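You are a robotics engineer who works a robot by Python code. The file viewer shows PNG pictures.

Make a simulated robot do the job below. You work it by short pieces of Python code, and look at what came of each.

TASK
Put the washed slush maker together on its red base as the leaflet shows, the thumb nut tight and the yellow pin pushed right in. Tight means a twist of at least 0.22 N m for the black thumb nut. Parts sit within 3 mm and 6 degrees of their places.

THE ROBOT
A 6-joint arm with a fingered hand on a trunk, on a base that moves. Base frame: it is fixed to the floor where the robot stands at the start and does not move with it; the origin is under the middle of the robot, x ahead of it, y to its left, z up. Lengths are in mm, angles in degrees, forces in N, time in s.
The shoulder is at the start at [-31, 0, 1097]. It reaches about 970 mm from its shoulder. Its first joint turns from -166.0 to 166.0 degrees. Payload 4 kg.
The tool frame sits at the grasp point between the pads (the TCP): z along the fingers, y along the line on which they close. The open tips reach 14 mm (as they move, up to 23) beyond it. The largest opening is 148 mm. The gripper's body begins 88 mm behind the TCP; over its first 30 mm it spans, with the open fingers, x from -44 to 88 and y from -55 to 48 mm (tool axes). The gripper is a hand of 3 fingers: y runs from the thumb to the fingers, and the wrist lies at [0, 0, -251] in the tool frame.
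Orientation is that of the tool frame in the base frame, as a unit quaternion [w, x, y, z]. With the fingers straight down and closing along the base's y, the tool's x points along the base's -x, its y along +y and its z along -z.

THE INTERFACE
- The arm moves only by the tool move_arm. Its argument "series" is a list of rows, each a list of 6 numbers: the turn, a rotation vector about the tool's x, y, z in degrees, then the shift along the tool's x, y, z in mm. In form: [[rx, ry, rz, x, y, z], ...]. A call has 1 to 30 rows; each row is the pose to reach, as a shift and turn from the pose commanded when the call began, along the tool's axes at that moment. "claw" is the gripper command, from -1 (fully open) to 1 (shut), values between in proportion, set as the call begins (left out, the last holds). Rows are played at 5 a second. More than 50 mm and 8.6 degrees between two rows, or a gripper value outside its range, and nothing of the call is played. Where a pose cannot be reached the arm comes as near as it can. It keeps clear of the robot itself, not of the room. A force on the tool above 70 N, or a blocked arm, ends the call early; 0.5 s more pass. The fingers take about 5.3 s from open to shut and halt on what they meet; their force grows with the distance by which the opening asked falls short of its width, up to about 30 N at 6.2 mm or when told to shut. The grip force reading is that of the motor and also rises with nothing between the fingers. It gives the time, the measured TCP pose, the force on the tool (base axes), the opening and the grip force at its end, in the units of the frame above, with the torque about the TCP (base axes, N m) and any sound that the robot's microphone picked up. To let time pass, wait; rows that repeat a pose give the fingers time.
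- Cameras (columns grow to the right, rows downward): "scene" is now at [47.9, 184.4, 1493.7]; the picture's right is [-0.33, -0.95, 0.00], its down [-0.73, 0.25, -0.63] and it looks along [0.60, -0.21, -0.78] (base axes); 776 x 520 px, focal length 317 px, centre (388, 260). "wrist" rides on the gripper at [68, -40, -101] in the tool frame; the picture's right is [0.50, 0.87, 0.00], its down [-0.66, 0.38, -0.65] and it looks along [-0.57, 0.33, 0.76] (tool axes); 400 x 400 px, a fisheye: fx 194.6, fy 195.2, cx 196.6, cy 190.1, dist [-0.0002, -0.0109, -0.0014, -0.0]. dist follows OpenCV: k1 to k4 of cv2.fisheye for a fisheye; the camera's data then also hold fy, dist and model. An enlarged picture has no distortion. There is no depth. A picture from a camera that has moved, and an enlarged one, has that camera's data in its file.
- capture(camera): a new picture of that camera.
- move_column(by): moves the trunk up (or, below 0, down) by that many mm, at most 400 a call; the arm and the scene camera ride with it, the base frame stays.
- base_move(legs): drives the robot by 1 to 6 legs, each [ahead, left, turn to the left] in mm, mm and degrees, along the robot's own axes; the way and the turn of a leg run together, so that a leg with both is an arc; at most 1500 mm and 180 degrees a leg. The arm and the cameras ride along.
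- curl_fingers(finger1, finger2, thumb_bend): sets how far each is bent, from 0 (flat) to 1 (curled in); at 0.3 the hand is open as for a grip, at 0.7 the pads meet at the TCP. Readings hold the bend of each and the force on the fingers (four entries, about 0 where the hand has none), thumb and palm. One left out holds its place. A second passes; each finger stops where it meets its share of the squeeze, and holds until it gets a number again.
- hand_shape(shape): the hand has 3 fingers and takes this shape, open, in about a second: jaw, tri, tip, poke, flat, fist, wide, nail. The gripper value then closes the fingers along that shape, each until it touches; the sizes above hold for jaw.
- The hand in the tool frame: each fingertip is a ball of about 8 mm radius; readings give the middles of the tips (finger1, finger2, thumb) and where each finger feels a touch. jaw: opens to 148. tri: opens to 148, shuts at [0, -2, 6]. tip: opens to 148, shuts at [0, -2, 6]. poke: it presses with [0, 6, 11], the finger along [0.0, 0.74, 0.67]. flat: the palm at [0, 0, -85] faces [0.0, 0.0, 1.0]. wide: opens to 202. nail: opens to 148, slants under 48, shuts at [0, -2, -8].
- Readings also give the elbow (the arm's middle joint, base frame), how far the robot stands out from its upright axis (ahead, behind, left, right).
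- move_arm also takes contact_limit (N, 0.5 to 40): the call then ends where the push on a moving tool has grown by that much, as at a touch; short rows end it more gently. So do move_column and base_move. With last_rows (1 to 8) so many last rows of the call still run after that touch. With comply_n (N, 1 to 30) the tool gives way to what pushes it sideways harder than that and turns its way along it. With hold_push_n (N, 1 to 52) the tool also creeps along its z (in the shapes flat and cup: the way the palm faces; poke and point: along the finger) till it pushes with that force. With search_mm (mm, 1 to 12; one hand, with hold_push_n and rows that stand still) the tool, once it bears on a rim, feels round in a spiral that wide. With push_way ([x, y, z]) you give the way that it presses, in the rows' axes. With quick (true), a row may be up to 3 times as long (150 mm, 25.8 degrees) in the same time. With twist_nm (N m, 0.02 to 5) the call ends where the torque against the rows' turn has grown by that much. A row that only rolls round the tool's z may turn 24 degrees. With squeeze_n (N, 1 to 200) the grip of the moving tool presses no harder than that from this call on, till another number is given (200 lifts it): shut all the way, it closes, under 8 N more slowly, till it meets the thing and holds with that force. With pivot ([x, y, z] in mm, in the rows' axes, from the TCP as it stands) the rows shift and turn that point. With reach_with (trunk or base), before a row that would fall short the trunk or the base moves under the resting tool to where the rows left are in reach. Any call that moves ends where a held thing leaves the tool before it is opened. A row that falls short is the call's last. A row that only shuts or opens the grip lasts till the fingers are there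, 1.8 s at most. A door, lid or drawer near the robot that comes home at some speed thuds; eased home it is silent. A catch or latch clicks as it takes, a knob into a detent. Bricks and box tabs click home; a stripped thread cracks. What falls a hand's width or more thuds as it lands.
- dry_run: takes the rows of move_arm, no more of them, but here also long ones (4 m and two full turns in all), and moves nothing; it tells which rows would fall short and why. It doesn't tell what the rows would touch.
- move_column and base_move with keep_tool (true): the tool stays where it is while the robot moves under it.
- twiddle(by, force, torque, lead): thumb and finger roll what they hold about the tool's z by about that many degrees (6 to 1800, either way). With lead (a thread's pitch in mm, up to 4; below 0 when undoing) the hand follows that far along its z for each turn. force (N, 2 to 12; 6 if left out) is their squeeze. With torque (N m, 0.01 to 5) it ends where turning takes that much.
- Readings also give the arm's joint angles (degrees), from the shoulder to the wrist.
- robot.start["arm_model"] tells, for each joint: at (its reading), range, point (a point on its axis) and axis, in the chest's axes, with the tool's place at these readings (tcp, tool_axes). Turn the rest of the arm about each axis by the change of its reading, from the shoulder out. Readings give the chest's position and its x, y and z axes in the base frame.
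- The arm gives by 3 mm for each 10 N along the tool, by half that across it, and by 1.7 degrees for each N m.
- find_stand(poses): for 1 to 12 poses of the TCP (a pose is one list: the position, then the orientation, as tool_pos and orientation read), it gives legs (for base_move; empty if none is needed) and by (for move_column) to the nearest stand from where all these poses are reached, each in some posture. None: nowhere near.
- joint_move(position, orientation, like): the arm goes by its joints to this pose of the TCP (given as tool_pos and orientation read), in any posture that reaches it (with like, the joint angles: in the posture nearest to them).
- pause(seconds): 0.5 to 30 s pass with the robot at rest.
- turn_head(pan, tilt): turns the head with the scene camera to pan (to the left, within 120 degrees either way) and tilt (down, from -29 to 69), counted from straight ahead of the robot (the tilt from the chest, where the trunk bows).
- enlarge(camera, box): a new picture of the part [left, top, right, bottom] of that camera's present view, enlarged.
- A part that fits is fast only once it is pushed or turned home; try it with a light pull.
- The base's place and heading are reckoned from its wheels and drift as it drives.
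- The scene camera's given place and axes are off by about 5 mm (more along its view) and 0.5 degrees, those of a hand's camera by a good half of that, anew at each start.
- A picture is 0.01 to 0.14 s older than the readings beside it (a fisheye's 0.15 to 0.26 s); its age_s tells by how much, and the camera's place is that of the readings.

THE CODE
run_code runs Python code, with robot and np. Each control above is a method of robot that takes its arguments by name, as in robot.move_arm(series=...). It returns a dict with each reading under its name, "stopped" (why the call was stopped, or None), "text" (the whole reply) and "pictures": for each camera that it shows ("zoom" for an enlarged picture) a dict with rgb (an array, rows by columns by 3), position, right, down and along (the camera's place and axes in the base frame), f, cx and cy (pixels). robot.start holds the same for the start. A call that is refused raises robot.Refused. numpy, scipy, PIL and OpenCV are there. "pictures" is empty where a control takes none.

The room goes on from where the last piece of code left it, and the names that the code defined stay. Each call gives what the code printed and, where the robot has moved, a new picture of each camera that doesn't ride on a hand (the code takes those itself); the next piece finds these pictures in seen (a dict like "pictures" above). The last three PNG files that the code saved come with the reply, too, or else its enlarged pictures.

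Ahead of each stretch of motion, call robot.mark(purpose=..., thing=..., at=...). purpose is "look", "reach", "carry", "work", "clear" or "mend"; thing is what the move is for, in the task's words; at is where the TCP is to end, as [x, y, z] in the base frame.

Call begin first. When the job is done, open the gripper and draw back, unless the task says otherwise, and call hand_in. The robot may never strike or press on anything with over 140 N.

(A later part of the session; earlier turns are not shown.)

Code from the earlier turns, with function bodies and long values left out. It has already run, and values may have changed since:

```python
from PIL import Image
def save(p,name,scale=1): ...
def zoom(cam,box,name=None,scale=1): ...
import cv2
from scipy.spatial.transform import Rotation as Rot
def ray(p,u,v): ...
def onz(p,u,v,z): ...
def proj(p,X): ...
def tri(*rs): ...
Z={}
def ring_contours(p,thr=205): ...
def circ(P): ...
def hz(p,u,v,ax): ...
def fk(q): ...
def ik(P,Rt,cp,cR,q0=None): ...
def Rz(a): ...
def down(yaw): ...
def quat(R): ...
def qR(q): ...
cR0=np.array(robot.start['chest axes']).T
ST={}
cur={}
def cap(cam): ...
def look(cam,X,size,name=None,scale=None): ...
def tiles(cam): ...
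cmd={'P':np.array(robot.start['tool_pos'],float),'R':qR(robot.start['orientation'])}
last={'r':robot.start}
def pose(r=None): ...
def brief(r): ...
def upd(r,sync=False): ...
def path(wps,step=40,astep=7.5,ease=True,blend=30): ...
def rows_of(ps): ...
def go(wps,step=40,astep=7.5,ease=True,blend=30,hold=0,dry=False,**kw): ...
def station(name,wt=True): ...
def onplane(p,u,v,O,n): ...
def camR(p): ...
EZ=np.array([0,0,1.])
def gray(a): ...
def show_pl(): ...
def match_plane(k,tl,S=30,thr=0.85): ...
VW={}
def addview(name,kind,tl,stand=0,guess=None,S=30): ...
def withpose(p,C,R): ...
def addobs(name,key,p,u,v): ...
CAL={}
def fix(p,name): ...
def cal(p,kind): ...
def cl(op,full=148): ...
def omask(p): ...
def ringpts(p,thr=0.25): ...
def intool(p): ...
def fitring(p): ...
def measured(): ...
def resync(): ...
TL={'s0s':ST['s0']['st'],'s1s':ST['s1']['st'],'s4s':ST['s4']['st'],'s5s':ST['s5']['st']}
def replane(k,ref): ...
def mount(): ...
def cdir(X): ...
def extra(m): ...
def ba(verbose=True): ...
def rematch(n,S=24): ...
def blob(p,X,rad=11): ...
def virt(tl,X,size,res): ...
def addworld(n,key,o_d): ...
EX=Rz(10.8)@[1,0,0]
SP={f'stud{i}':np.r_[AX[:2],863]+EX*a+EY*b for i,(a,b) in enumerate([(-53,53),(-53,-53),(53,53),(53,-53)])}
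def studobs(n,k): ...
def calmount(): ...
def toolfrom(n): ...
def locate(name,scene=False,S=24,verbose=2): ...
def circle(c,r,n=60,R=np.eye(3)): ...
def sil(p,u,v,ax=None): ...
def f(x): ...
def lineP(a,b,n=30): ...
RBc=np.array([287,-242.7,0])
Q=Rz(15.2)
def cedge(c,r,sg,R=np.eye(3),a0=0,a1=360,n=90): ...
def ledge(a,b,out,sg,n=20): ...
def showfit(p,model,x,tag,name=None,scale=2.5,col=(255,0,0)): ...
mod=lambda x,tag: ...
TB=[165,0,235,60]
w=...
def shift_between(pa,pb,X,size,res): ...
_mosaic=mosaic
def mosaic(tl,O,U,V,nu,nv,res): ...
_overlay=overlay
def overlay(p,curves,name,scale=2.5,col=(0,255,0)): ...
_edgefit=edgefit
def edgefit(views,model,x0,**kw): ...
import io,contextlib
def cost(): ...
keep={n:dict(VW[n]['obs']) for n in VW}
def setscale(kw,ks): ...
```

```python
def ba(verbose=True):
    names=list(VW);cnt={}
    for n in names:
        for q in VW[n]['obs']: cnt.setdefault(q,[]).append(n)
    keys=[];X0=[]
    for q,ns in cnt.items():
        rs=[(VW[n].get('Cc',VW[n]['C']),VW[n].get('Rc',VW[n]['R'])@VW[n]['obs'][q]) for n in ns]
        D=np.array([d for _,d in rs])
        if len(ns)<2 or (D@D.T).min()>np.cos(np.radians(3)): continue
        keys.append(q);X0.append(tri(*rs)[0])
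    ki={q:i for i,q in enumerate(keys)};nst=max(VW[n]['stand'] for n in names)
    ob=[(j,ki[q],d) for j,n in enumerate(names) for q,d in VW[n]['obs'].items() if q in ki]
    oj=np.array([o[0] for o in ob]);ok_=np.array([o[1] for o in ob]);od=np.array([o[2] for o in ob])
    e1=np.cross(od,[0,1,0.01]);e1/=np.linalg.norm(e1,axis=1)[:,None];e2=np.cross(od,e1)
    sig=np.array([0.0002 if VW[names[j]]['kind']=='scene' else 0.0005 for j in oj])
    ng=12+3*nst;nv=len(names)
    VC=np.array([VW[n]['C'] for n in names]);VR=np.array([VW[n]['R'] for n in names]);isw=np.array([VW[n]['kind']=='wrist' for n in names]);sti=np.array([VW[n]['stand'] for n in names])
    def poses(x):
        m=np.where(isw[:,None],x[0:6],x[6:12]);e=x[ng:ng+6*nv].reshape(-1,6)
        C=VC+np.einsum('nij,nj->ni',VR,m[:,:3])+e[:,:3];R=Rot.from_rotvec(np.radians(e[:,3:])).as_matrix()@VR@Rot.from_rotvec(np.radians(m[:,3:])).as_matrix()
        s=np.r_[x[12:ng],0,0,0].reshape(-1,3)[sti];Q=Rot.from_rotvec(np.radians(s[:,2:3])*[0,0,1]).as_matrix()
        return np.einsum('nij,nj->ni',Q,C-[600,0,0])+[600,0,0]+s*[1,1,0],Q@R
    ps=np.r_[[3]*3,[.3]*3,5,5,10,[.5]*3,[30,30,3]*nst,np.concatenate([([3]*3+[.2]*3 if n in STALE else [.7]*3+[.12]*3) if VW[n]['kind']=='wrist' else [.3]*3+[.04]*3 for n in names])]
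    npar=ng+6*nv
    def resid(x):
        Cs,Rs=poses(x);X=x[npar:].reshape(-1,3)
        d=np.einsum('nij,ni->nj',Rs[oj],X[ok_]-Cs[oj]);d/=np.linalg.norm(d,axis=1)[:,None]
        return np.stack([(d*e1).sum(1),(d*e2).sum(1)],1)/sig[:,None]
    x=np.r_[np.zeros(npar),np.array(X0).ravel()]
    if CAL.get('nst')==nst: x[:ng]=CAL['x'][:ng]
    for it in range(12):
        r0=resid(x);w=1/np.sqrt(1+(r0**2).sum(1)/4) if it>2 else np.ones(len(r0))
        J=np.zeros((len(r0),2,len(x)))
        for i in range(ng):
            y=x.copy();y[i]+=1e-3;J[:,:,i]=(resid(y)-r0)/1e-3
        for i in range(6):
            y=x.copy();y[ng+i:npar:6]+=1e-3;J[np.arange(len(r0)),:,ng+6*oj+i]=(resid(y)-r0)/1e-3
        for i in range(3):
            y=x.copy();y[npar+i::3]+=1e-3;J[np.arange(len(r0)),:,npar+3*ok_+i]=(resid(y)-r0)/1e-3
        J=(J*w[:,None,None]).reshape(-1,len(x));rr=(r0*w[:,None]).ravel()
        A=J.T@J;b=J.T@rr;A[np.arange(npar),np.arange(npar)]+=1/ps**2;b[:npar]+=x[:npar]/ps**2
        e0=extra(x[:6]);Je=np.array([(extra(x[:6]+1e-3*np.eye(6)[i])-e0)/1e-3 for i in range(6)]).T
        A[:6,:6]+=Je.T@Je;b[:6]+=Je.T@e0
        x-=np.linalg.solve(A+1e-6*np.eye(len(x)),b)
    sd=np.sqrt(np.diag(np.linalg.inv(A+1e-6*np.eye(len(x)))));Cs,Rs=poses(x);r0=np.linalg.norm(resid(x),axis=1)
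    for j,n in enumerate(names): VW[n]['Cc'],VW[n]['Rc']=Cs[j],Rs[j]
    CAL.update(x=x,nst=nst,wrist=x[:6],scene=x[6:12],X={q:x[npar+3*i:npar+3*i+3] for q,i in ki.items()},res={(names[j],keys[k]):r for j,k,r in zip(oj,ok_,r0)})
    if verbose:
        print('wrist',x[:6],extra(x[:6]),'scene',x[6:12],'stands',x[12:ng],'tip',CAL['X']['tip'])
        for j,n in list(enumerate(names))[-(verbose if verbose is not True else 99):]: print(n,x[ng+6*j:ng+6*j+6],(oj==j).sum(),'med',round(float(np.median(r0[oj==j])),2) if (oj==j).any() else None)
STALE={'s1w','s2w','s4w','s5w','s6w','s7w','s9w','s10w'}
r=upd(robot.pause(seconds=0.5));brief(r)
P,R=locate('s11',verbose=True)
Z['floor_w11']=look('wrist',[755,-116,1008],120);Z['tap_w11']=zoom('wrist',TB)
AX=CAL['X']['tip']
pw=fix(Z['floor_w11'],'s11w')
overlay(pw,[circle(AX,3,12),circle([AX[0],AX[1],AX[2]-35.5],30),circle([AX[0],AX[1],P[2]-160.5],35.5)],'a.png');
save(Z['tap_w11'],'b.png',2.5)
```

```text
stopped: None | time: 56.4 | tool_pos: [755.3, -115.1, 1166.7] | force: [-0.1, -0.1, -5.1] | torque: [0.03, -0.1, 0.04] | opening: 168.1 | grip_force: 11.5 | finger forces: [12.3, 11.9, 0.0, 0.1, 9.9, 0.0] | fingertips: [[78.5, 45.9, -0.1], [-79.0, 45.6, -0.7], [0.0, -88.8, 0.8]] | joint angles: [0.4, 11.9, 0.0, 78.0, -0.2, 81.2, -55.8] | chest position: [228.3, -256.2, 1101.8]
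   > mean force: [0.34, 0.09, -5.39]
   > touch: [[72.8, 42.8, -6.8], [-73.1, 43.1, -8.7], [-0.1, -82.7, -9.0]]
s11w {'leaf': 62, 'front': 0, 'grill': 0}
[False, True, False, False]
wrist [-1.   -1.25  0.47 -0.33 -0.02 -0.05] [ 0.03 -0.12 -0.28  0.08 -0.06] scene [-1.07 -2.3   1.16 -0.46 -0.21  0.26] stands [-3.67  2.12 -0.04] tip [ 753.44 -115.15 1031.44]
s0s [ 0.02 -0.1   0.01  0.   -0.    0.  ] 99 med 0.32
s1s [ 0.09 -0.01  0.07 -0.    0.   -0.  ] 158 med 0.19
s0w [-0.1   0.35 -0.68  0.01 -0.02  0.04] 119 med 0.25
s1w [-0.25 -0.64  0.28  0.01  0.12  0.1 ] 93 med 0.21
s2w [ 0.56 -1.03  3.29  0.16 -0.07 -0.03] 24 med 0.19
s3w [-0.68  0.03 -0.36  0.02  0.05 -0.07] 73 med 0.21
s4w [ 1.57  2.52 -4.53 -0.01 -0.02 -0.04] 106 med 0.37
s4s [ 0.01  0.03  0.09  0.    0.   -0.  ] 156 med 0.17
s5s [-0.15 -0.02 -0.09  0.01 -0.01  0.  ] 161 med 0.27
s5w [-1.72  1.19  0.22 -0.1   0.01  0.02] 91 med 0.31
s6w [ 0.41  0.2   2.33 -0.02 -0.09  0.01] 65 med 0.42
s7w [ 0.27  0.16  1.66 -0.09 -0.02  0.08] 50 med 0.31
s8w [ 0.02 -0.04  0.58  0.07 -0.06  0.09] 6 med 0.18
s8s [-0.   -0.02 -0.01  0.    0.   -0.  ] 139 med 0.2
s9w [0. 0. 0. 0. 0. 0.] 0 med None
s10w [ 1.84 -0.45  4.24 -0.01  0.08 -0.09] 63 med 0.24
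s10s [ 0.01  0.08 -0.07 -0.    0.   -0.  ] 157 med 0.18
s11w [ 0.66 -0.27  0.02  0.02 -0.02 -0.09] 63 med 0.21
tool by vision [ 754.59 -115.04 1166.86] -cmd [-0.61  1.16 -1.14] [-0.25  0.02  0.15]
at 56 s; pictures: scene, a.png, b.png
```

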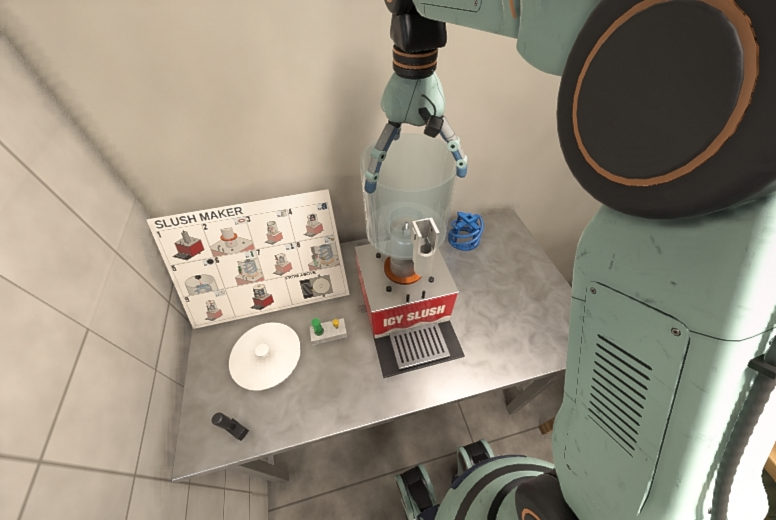

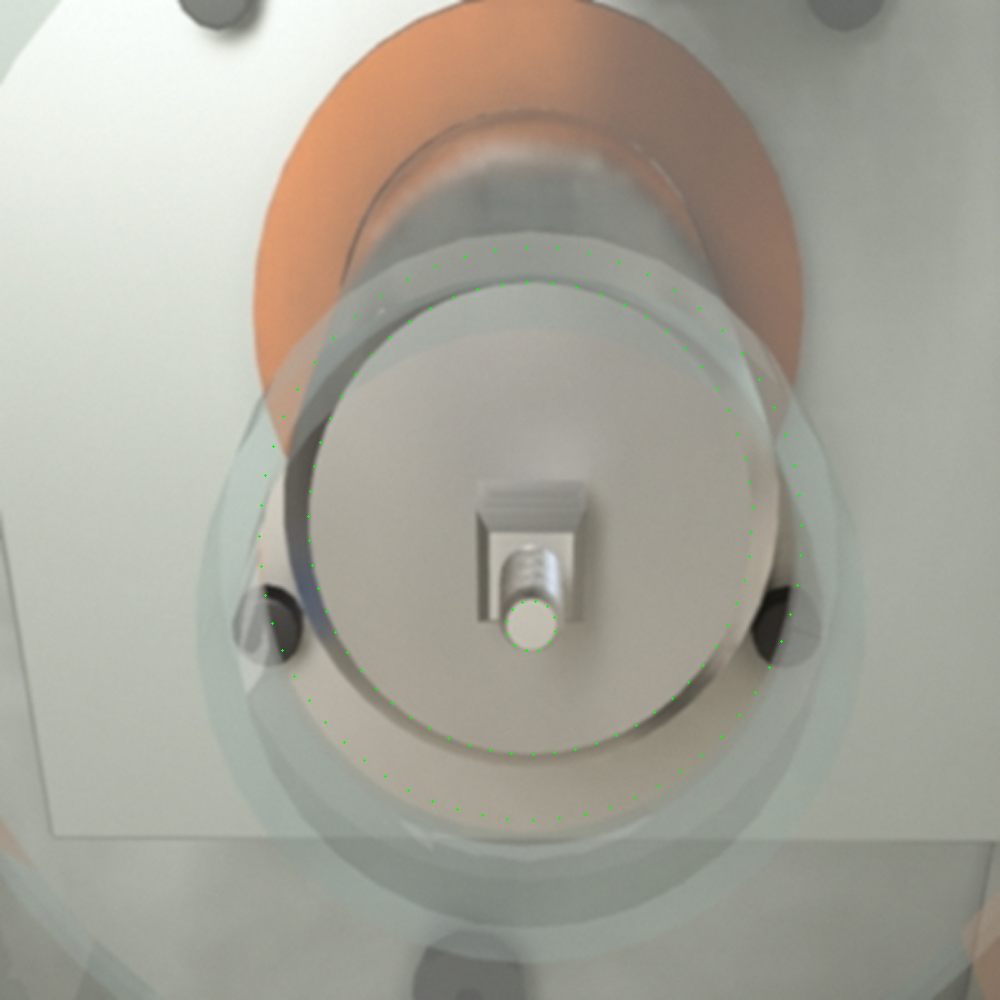

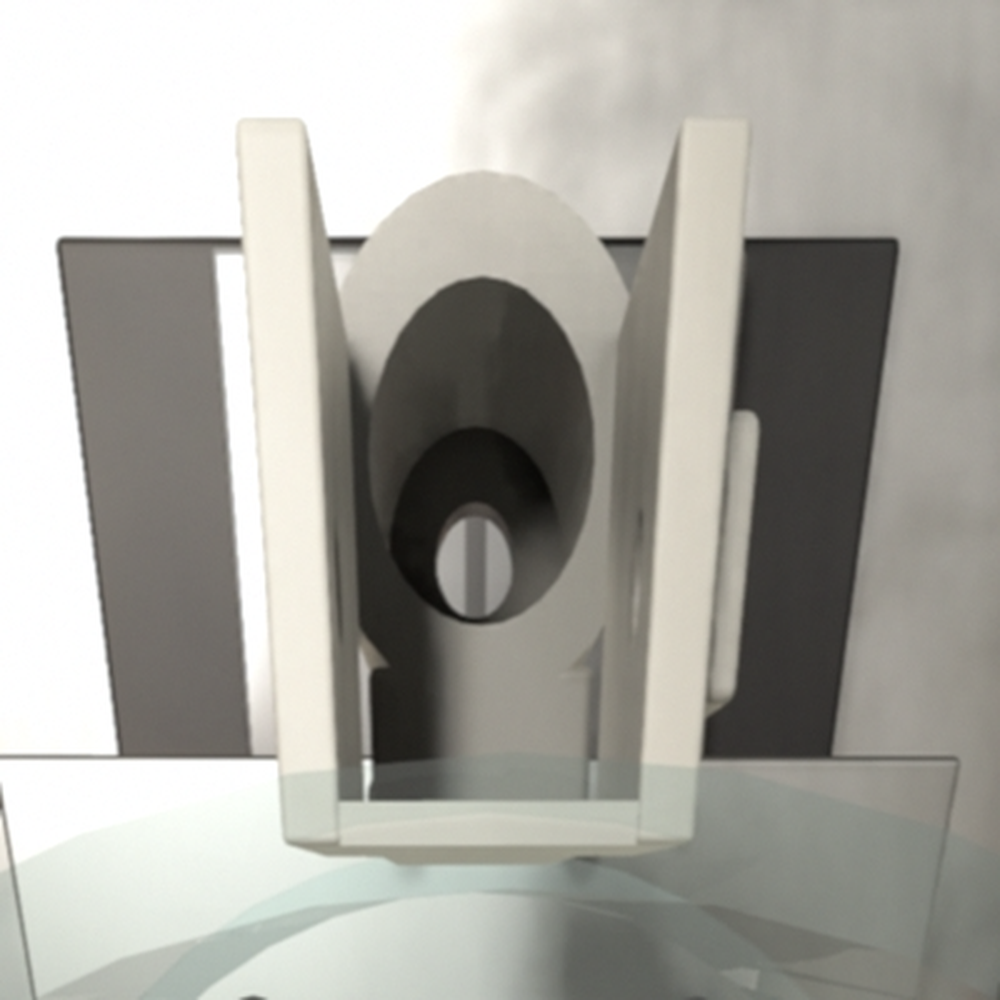

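```python
addobs('s11w','tip',Z['floor_w11'],531/2.5,625/2.5)
P0=cmd['P']-EX*1.1
r=go([([P0[0],P0[1],1163],cmd['R']),([P0[0],P0[1],1066],cmd['R'])],step=5,blend=1,contact_limit=3.5,ease=False)
cap('scene');p=look('scene',[665,-133,905],130,'a.png')
p=zoom('wrist',TB,'b.png',2.5)
```

```text
stopped: None | time: 61.1 | tool_pos: [752.8, -116.1, 1065.4] | force: [-0.8, 0.4, -5.6] | torque: [0.02, -0.05, -0.01] | opening: 168.3 | grip_force: 11.6 | finger forces: [13.1, 12.4, 0.1, 0.0, 9.7, 0.0] | fingertips: [[78.5, 45.9, -0.1], [-79.0, 45.6, -0.7], [0.8, -89.1, 1.6]] | joint angles: [0.5, 14.8, 0.0, 90.8, -0.1, 65.6, -55.9] | chest position: [228.3, -256.2, 1101.8]
   > touch: [[72.3, 43.0, -9.0], [-72.4, 42.4, -8.7], [-0.7, -81.5, -9.0]]
   > joints allow a turn about the tool's z of: [220.0, -110.0]
   err [-1.32  0.31 -0.6 ] [-0.23  0.04  0.19]
at 61 s; pictures: scene, a.png, b.png
```

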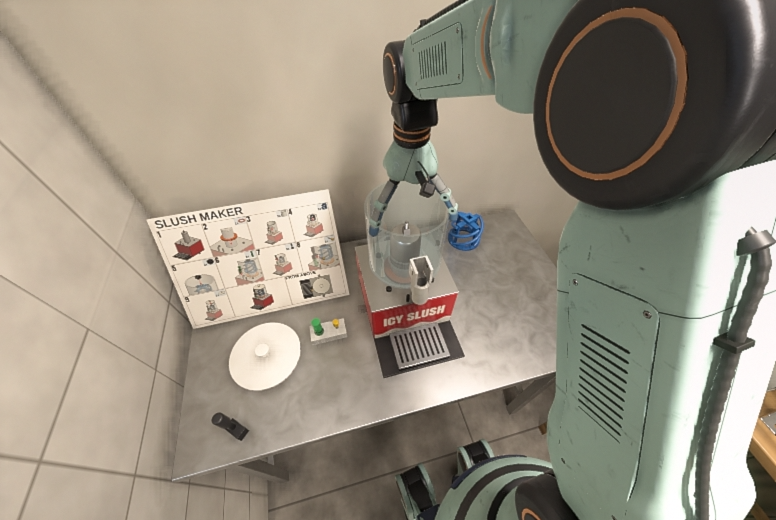

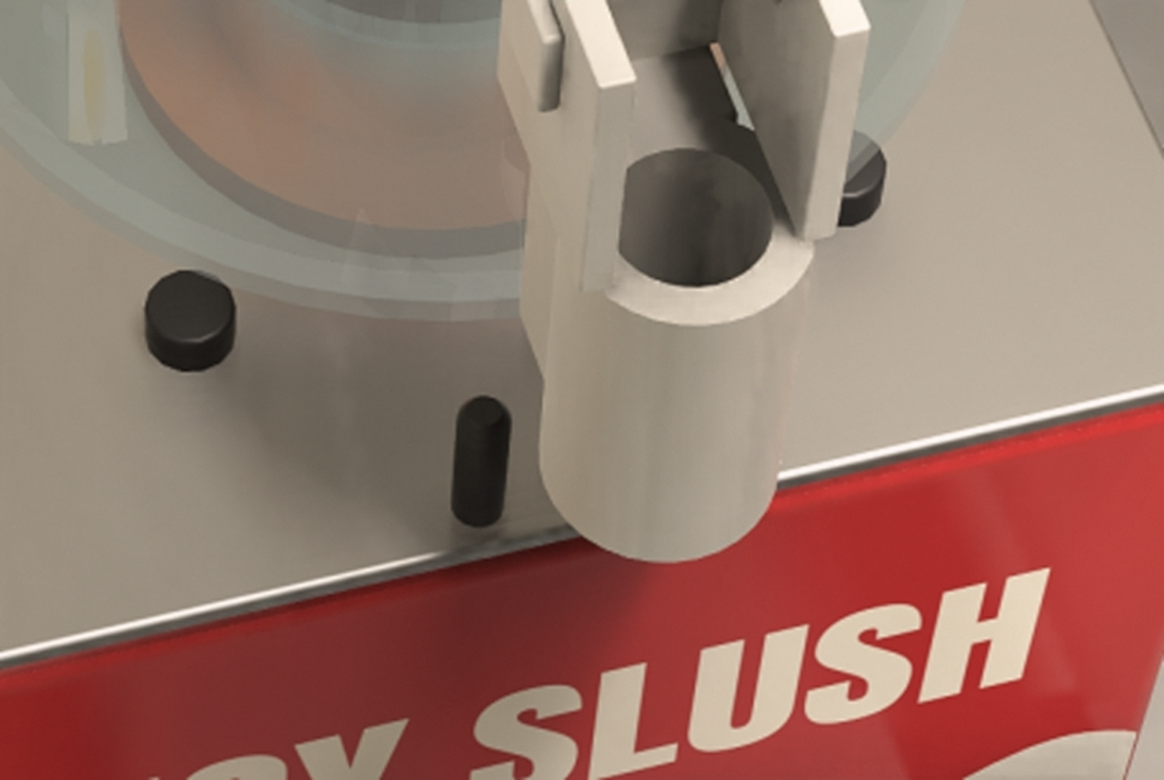

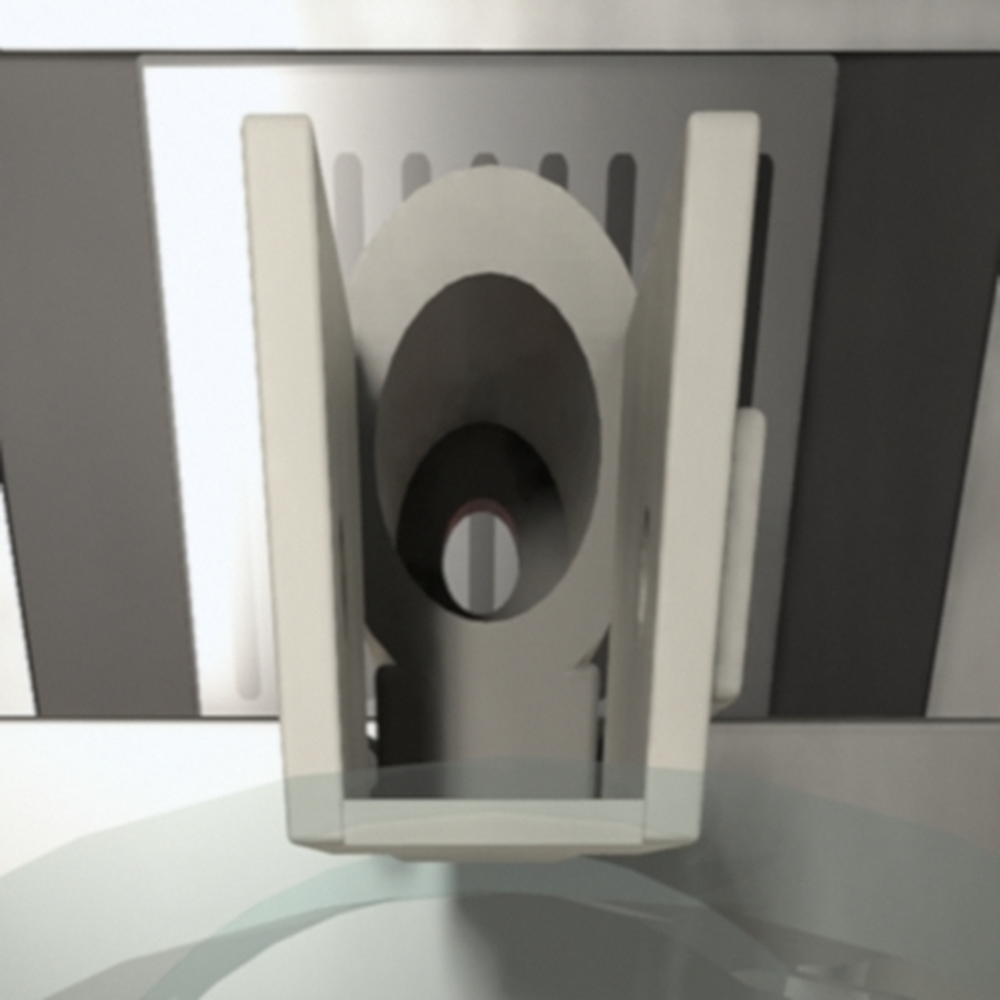

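```python
r=go([([P0[0]+.5,P0[1]+.5,1033],cmd['R'])],step=3.5,contact_limit=6,ease=False)
cap('scene');p=look('scene',[720,-122,920],240,'a.png')
```

```text
stopped: stopped in row 10: the force on the tool changed by as much as was asked; the commanded pose now lies on the row's line, as far along as the tool got | time: 63.8 | tool_pos: [755.3, -114.9, 1038.5] | force: [-0.1, 0.2, -2.5] | torque: [0.14, -0.06, 0.04] | opening: 169.7 | grip_force: 11.3 | finger forces: [12.9, 12.2, 0.0, 0.1, 9.7, 0.0] | fingertips: [[78.5, 45.9, -0.1], [-79.8, 45.9, 0.5], [0.1, -88.7, 0.8]] | joint angles: [0.5, 16.2, 0.0, 93.1, 0.1, 61.7, -56.0] | chest position: [228.0, -256.2, 1101.7]
   > touch: [[72.6, 43.4, -8.5], [-72.7, 43.2, -8.8], [0.6, -82.8, -8.7]]
   > joints allow a turn about the tool's z of: [220.0, -110.0]
   > stopped in row 10: the force on the tool changed by as much as was asked; the commanded pose now lies on the row's line, as far along as the tool got
   err [0. 0. 0.] [0. 0. 0.]
at 64 s; pictures: scene, a.png
```

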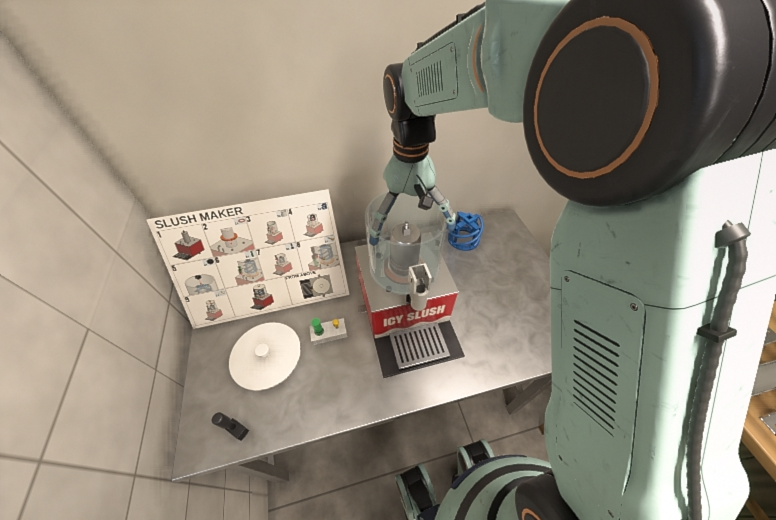

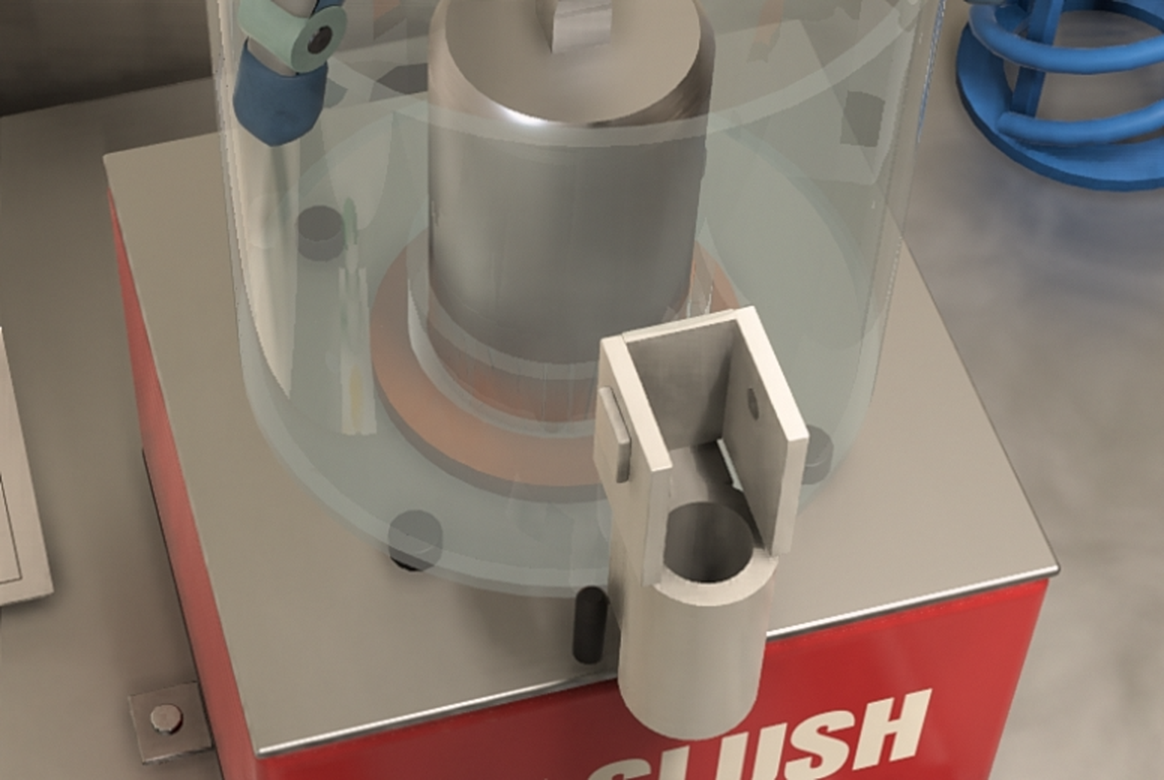

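```python
robot.mark(purpose='clear',thing='clear bowl',at=[755,-116,1100])
r=go([(cmd['P']+[0,0,-.7],cmd['R'])],claw=cl(188,202),squeeze_n=200,hold=4)
P,R=locate('s12',scene=True);AX=CAL['X']['tip']
Z['tap_w12']=zoom('wrist',TB);Z['tap_s12']=look('scene',[650,-135,960],90)
EX=Rz(10.75)@[1,0,0];EY=Rz(10.75)@[0,1,0]
def uv(X): d=np.array(X)-AX;return np.array([d@EX,d@EY,X[2]])
def W_(u,v,z): return np.r_[AX[:2],0]+EX*u+EY*v+[0,0,z]
sc=fix(ST['s12']['scene'],'s12s');print('table front',uv(onz(sc,300,437.5,720)),uv(onz(sc,540,376,720)))
NUT=CAL['X']['nut'];HUB=CAL['X']['hub'];print('nut',NUT,uv(NUT),'hub',HUB,uv(HUB),'robot',uv([287,-242.7,0]))
a,_=mosaic([fix(zoom('scene',[250,330,560,470]),'s12s')],W_(-260,150,720),-EY,-EX,800,140,0.5);a[::20,::5]=(0,255,0);Image.fromarray(a).save('a.png')
cpr=Rz(-15.2)@(np.array(r['chest position'])-[287,-242.7,0])
def chest(st): return Rz(st[2])@cpr+[st[0],st[1],0],Rz(st[2])@cR0
RIM=circle([AX[0],AX[1],1048],85,120)
def forearm_clear(q,cp,cR):
    _,_,jp=fk(q);jp=[cp+cR@x for x in jp];fa=jp[4]-jp[3];fa/=np.linalg.norm(fa);side=np.cross([0,0,1],fa);side/=np.linalg.norm(side);dn=np.cross(side,fa)
    d=RIM-jp[4];a=np.maximum(abs(d@side)-38,0);b=np.maximum((d@dn)-34,0)
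    return round(float(np.hypot(a,b).min()),1),round(float(np.hypot(d@side,d@dn).min()),1)
def pinR(roll):
    z=EY;x=EZ;y=np.cross(z,x);return np.array([x,y,z]).T@Rz(roll)
for u,v in [(-400,-37),(-400,-100),(-400,-170),(-400,-240),(-385,-100),(-385,-200)]:
    st=list(W_(u,v,0)[:2])+[15];cp,cR=chest(st)
    q,e=ik([NUT[0],NUT[1],742],down(-19),cp,cR);print((u,v),'nut',q,round(e,1),forearm_clear(q,cp,cR))
    q,e=ik(W_(-97,-35,965),pinR(0),cp,cR,[30,40,0,90,-90,90,0]);print('     pin',q,round(e,1))
    q,e=ik([612,245,760],down(0),cp,cR);print('     lid',q,round(e,1))
    q,e=ik([452,272,790],down(0),cp,cR);print('     handle',q,round(e,1))
```

```text
stopped: None | time: 65.8 | tool_pos: [753.7, -116.2, 1038.2] | force: [0.1, 0.2, -0.6] | torque: [-0.02, -0.01, 0.03] | opening: 187.8 | grip_force: 0.0 | finger forces: [0.0, 0.0, 0.0, 0.0, 0.0, 0.0] | fingertips: [[86.8, 49.9, -6.0], [-88.5, 51.0, -7.3], [-0.4, -102.5, -7.8]] | joint angles: [0.5, 16.2, 0.0, 93.4, 0.0, 61.5, -56.0] | chest position: [228.0, -256.2, 1101.8]
   > mean force: [-0.08, 0.07, -0.03]
   > joints allow a turn about the tool's z of: [220.0, -110.0]
   err [-1.6 -1.3  0.4] [ 0. -0. -0.]
s12w {'leaf': 67, 'front': 0, 'grill': 0}
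s12s {'leaf': 109, 'front': 26, 'grill': 18}
[False, True, False, False]
[False, False, False, False]
wrist [-1.   -1.27  0.47 -0.33 -0.02 -0.05] [ 0.04 -0.13 -0.27  0.07 -0.07] scene [-1.07 -2.28  1.08 -0.45 -0.21  0.27] stands [-3.61  2.17 -0.05] tip [ 753.49 -115.25 1031.54]
s12w [-0.36  0.2  -0.25 -0.01  0.01  0.06] 68 med 0.18
s12s [-0.01 -0.02 -0.04  0.    0.   -0.  ] 153 med 0.17
tool by vision [ 753.51 -115.85 1037.99] -cmd [-1.79 -0.95  0.19] [-0.18  0.07 -0.15]
table front [-275.74  309.64  720.  ] [-288.4  -262.84  720.  ]
nut [962.86 -92.27 740.92] [209.99 -16.48 740.92] hub [ 972.66 -338.16  818.44] [ 173.75 -259.88  818.44] robot [-482.07  -38.21    0.  ]
(-400, -37) nut [  2.4   59.45   0.    64.51   0.51  47.15 -58.72] 0.0 (10.1, 45.6)
     pin [ 39.48  45.05   0.   117.96  56.07 100.36 -84.85] 0.0
     lid [-44.39  48.95   0.    91.52 -11.27  33.66 -21.54] 0.0
     handle [-61.58  44.27   0.   100.38 -14.91  31.96  -0.99] 0.0
(-400, -100) nut [ -3.12  60.26   0.    62.68  -0.65  48.18 -52.49] 0.0 (5.7, 45.4)
     pin [ 32.03  43.03   0.   124.3   62.88  96.53 -87.63] 0.0
     lid [-48.34  54.76   0.    78.54 -10.12  41.2  -19.36] 0.0
     handle [-64.14  50.58   0.    86.24 -12.54  39.95  -1.46] 0.0
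(-400, -170) nut [ -9.09  62.5    0.    57.8   -1.81  50.91 -45.88] 0.0 (0.0, 43.4)
     pin [ 22.36  41.54   0.   129.4   72.14  93.47 -90.26] 0.0
     lid [-52.03  63.47   0.    59.63  -8.95  51.74 -17.75] 0.0
     handle [-66.44  59.55   0.    66.72 -10.59  50.63  -2.06] 0.0
(-400, -240) nut [-14.79  66.61   0.    49.05  -2.74  55.76 -39.84] 0.0 (0.0, 39.0)
     pin [ 11.51  40.74   0.   132.22  82.82  91.55 -91.9 ] 0.0
     lid [-55.12  81.78   0.    20.91  -7.67  72.35 -17.87] 0.0
     handle [-68.32  74.56   0.    34.86  -8.97  67.52  -3.47] 0.0
(-385, -100) nut [ -3.29  58.     0.    67.87  -0.72  45.24 -52.25] 0.0 (12.0, 51.9)
     pin [ 33.06  42.72   0.   126.64  61.66  95.77 -89.54] 0.0
     lid [-49.47  53.84   0.    81.04 -10.6   39.79 -17.69] 0.0
     handle [-65.52  50.19   0.    87.6  -12.89  39.21   0.3 ] 0.0
(-385, -200) nut [-11.93  61.41   0.    60.47  -2.42  49.44 -42.65] 0.0 (2.4, 49.1)
     pin [ 18.4   40.94   0.   133.38  75.92  92.05 -93.38] 0.0
     lid [-54.47  67.11   0.    52.24  -8.77  55.77 -15.9 ] 0.0
     handle [-68.5   63.92   0.    57.78 -10.08  55.43  -0.98] 0.0
at 66 s; pictures: scene, a.png
```

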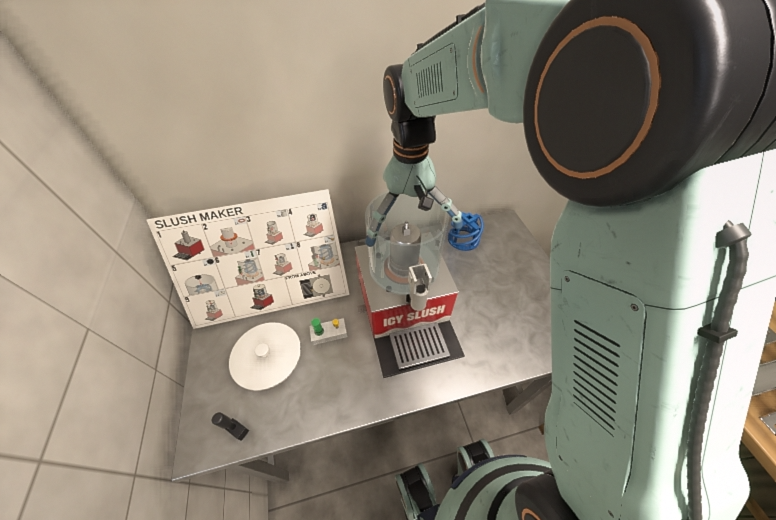

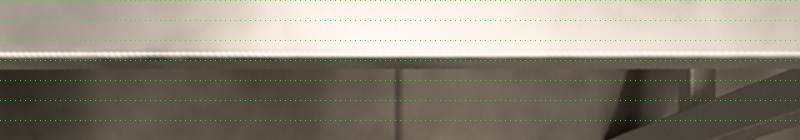

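```python
print(last['r']['trunk travel left (down, up)'])
r=upd(robot.move_column(by=66),sync=True);brief(r);print(r['chest axes'],r['stands out'],r['robot x, y, heading'],r['trunk travel left (down, up)'])
cap('scene');cap('wrist');print(cur['scene']['position'])
cp=np.array(r['chest position']);cR=np.array(r['chest axes']).T;rb=r['robot x, y, heading']
cpr=Rz(-rb[2])@(cp-[rb[0],rb[1],0]);cR0=Rz(-rb[2])@cR;print(cpr,cpr+cR0@[30,0,0])
for u,v in [(-400,-30),(-390,-30),(-380,-30)]:
    st=list(W_(u,v,0)[:2])+[15];cp,cR=chest(st)
    q,e=ik([NUT[0],NUT[1],742],down(-19),cp,cR);print((u,v),'nut',q,round(e,1),forearm_clear(q,cp,cR))
    q,e=ik(W_(-97,-35,965),pinR(0),cp,cR,[30,40,0,90,-90,90,0]);print('     pin',q,round(e,1))
Z['self2']=zoom('scene',[330,380,620,520],'a.png',1.5)
save(cur['wrist'],'b.png',2)
```

```text
[-249.0, 68.0]
stopped: None | time: 67.1 | tool_pos: [753.7, -115.7, 1100.3] | force: [0.9, 0.4, 1.3] | torque: [-0.01, -0.01, -0.02] | opening: 187.8 | grip_force: 0.1 | finger forces: [0.0, 0.0, 0.0, 0.1, 0.1, 0.0] | fingertips: [[86.8, 49.9, -6.0], [-88.5, 51.0, -7.3], [-0.4, -102.5, -7.8]] | joint angles: [0.5, 18.1, 0.0, 99.4, 0.0, 58.5, -56.0] | chest position: [250.8, -250.3, 1170.4]
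[[0.9617, 0.2651, -0.0695], [-0.2657, 0.964, 0.0], [0.067, 0.0184, 0.9976]] [596.0, 260.0, 353.0, 260.0] [287.4, -242.8, 15.2] [-315.0, 2.0]
[ 277.   -51.4 1563.8]
[ -37.29    2.36 1170.4 ] [  -7.36    2.47 1168.31]
(-400, -30) nut [  3.32  69.74   0.    67.17   0.36  39.13 -59.4 ] 0.0 (27.9, 63.0)
     pin [ 42.84  59.45   0.   114.97  51.76  93.78 -89.59] 0.0
(-390, -30) nut [  3.31  68.46   0.    70.38   0.38  37.19 -59.4 ] 0.0 (31.9, 67.0)
     pin [ 43.72  59.32   0.   116.34  50.82  93.06 -90.61] 0.0
(-380, -30) nut [  3.29  67.27   0.    73.43   0.39  35.33 -59.4 ] 0.0 (35.8, 70.9)
     pin [ 44.63  59.21   0.   117.68  49.87  92.32 -91.6 ] 0.0
at 67 s; pictures: scene, a.png, b.png
```

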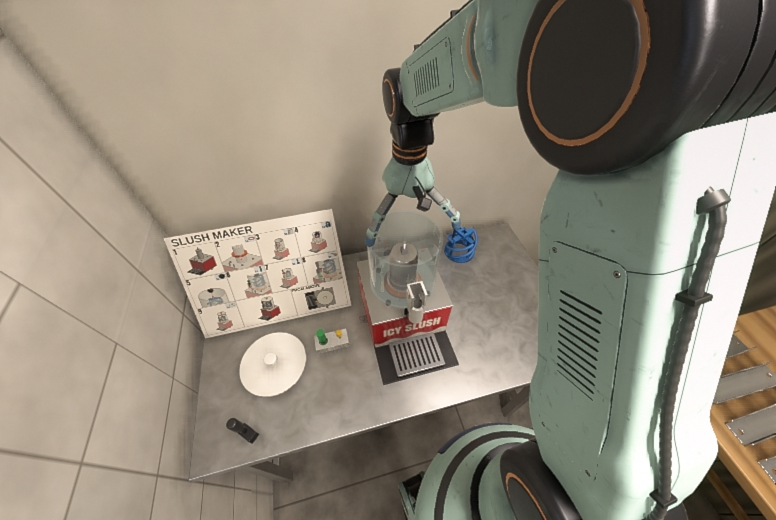

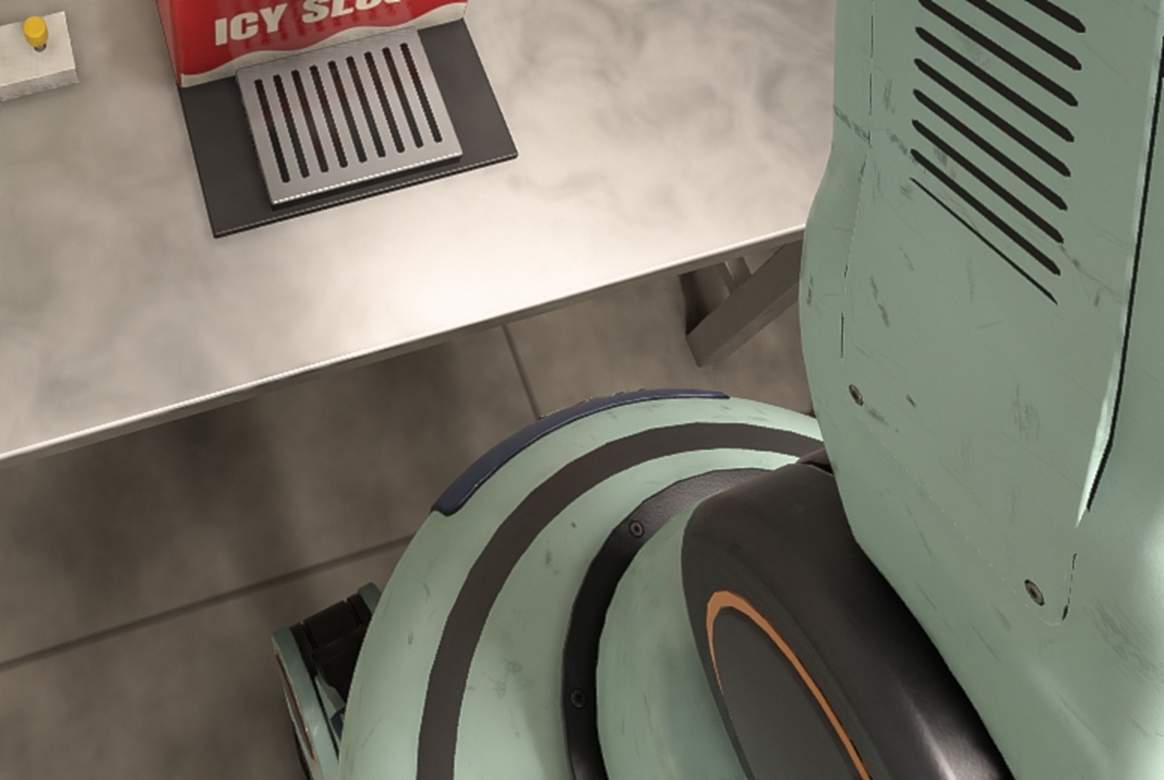

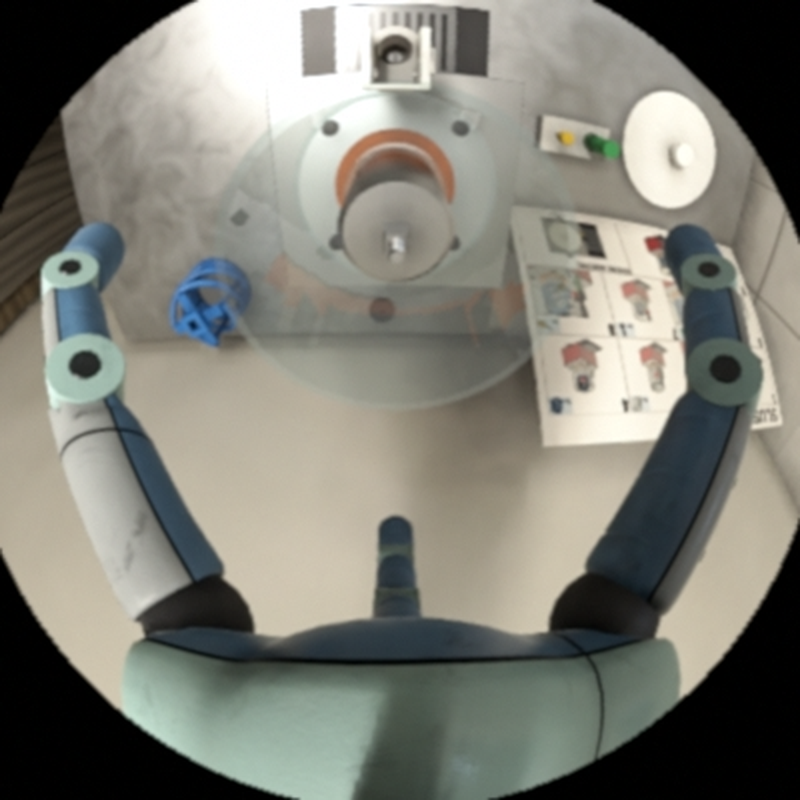

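```python
p=cal(Z['self2'],'scene');print('chest front',[uv(onz(p,620/1.5,391/1.5,z)) for z in (850,950)],'knee',uv(onz(p,330/1.5,605/1.5,430)))
v=Z['legs']
for n,(a,b) in dict(chestlow=(385,305),chestlow2=(345,318),hipR=(270,400),kneeR=(340,495)).items():
    o,d=ray(v,a,b);o=Q.T@(o-RBc);d=Q.T@d;print(n,[o+d*(x-o[0])/d[0] for x in (-60,0,40,120)])
# wall corner
a=zoom('scene',[0,0,220,260]);Z['wall_s']=a
b=virt([fix(t,'s0w') for t in TL['s0w']],[940,500,1000],500,0.8);Z['wall_w0']=b
c=virt([fix(t,'s11w') for t in TL['s11w']],[940,500,1100],500,0.8);Z['wall_w11']=c
out=[]
for p in (cal(a,'scene'),b,c):
    im_=overlay(p,[lineP(W_(u,575,900),W_(u,575,1300),20) for u in (260,300,340)],None,1,(255,0,0));out.append(np.pad(im_,((0,630-im_.shape[0]),(0,0),(0,0))))
Image.fromarray(np.hstack(out)).save('a.png')
p5=fix(Z['aug_s5'],'s5s');p8=fix(Z['aug_w8'],'s8w')
c5=[onz(p5,u/1.5,v/1.5,HUB[2]) for u,v in [(524,96),(688,6),(845,127),(679,224)]];c8=[onz(p8,(u-800)/2,v/2,HUB[2]) for u,v in [(1077,457),(1337,545),(1273,682),(1024,602)]]
for c_ in (c5,c8): print(c_,np.mean(c_,0),[(round(float(np.linalg.norm(c_[i]-c_[i-1])),1),round(float(np.degrees(np.arctan2(*(c_[i]-c_[i-1])[1::-1]))%90),1)) for i in range(4)])
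ims=[mosaic([fix(t,n) for t in TL[n]],HUB+[70,70,0],[0,-1,0],[-1,0,0],560,560,0.25)[0] for n in ('s5s','s11w','s12w')]
Image.fromarray(np.hstack(ims)).save('b.png')
```

```text
chest front [array([-363.11,  -70.43,  850.  ]), array([-375.77,  -39.29,  950.  ])] knee [-388.27   67.98  430.  ]
chestlow [array([-60.  ,  92.58, 649.41]), array([  0.  ,  27.07, 706.64]), array([ 40.  , -16.61, 744.8 ]), array([ 120.  , -103.96,  821.12])]
chestlow2 [array([-60.  ,  16.62, 667.21]), array([  0.  , -37.74, 721.84]), array([ 40.  , -73.98, 758.25]), array([ 120.  , -146.45,  831.08])]
hipR [array([ -60.  , -115.07,  617.92]), array([   0.  , -150.08,  679.78]), array([  40.  , -173.43,  721.02]), array([ 120.  , -220.12,  803.51])]
kneeR [array([-60.  , -28.8 , 338.99]), array([  0.  , -76.49, 441.82]), array([  40.  , -108.28,  510.37]), array([ 120.  , -171.86,  647.47])]
[array([ 978.2 , -316.3 ,  818.44]), array([ 994.8 , -343.51,  818.44]), array([ 968.81, -359.94,  818.44]), array([ 951.43, -332.39,  818.44])] [ 973.31 -338.04  818.44] [(31.2, 31.0), (31.9, 31.4), (30.7, 32.3), (32.6, 32.2)]
[array([ 967.8 , -359.7 ,  818.44]), array([ 951.89, -332.5 ,  818.44]), array([ 978.32, -316.26,  818.44]), array([ 994.16, -343.61,  818.44])] [ 973.04 -338.02  818.44] [(30.9, 31.4), (31.5, 30.3), (31.0, 31.6), (31.6, 30.1)]
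at 67 s; pictures: b.png
```

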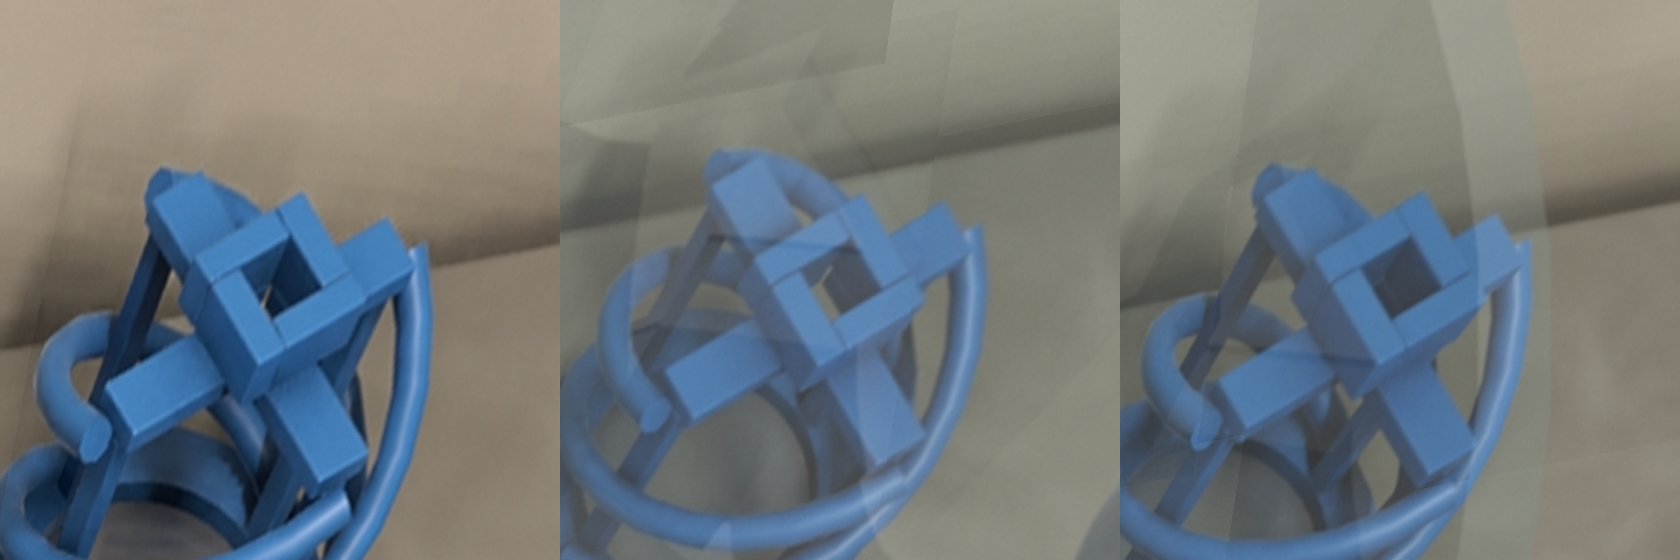

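```python
im_=Image.open('a.png');print(im_.size);im_.resize((im_.width*3//4,im_.height*3//4)).save('c.png')
```

```text
(2026, 630)
at 67 s; pictures: c.png
```

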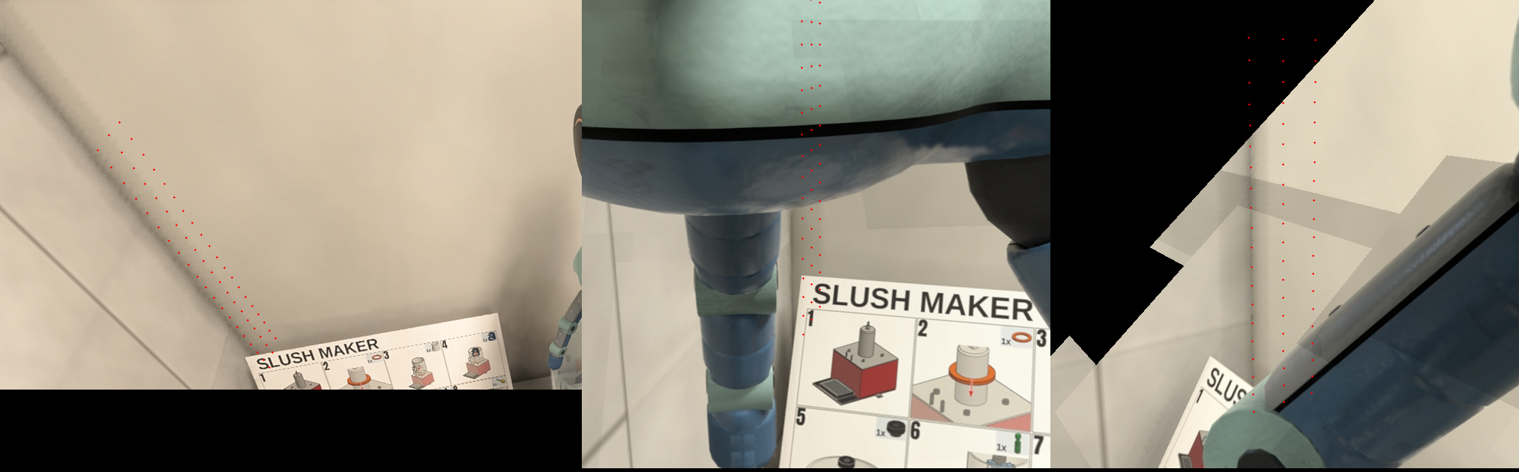

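```python
robot.mark(purpose='reach',thing='blue auger',at=[972,-341,820])
r=upd(robot.hand_shape(shape='tip'))
r=upd(robot.base_move(legs=[[85,0,0]]),sync=True);brief(r);print(r['robot x, y, heading'],r['stands out'])
STAND=2;STALE.add('s13w')
P,R=locate('s13',scene=True,S=30);AX=CAL['X']['tip'];NUT=CAL['X']['nut'];HUB=CAL['X']['hub'];print(AX,NUT,HUB)
rb=r['robot x, y, heading'];print('robot',uv([rb[0],rb[1],0]))
cp=np.array(r['chest position']);cR=np.array(r['chest axes']).T
q,e=ik([NUT[0],NUT[1],742],down(40),cp,cR);print('nut',q,round(e,1),forearm_clear(q,cp,cR))
resync()
def az(a): return np.array([np.cos(np.radians(a)),np.sin(np.radians(a)),0])
GA=HUB+3.4*az(-103.7)
w=[(np.r_[GA[:2]+[-25,15],1095],down(-15)),(np.r_[GA[:2],900],down(-13.7)),(np.r_[GA[:2],850],down(-13.7))]
go(w,dry=True,step=30)
```

```text
stopped: None | time: 69.5 | tool_pos: [836.2, -92.6, 1103.7] | force: [0.8, 0.1, -0.7] | torque: [-0.01, 0.01, -0.03] | opening: 147.4 | grip_force: 0.1 | finger forces: [0.0, 0.0, 0.0, 0.0, 0.0, 0.0] | fingertips: [[71.2, 40.4, 5.8], [-71.1, 40.9, 5.2], [0.7, -82.4, 5.9]] | joint angles: [0.5, 17.9, 0.0, 99.1, 0.0, 58.7, -56.0] | chest position: [332.9, -227.7, 1170.0]
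[364.4, -216.3, 15.1] [578.0, 260.0, 353.0, 260.0]
s13w {'leaf': 86, 'front': 0, 'grill': 0}
s13s {'leaf': 109, 'front': 24, 'grill': 18}
[True, False, False, True]
[False, False, False, False]
wrist [-0.99 -1.29  0.47 -0.35 -0.03 -0.05] [ 0.05 -0.13 -0.27  0.08 -0.07] scene [-1.12 -2.15  0.81 -0.44 -0.2   0.27] stands [-3.81  2.58 -0.07 -0.04  0.27 -0.02] tip [ 753.51 -115.06 1031.51]
s13w [-4.74  0.43 -0.21  0.09 -0.17  0.07] 87 med 0.25
s13s [ 0.05 -0.   -0.2   0.01 -0.02 -0.  ] 151 med 0.26
tool by vision [ 834.01  -93.71 1105.02] -cmd [-2.19 -1.11  1.32] [-0.11 -0.2  -0.16]
[ 753.51 -115.06 1031.51] [962.97 -92.2  740.84] [ 972.55 -338.17  818.48]
robot [-401.17  -26.89    0.  ]
nut [   3.36   69.2     0.     68.19    0.39   38.56 -118.27] 0.0 (29.1, 64.3)
resync [ 1.13 -0.9   0.63] [-0.1  -0.01 -0.11]
19 every row is in reach
fingertips at the last pose, as now bent (base frame): [[912.0, -284.0, 845.0], [1050.0, -318.0, 844.0], [952.0, -421.0, 844.0]]
at 69 s; pictures: scene, 803_zoom.png, 804_zoom.png, 805_zoom.png
```

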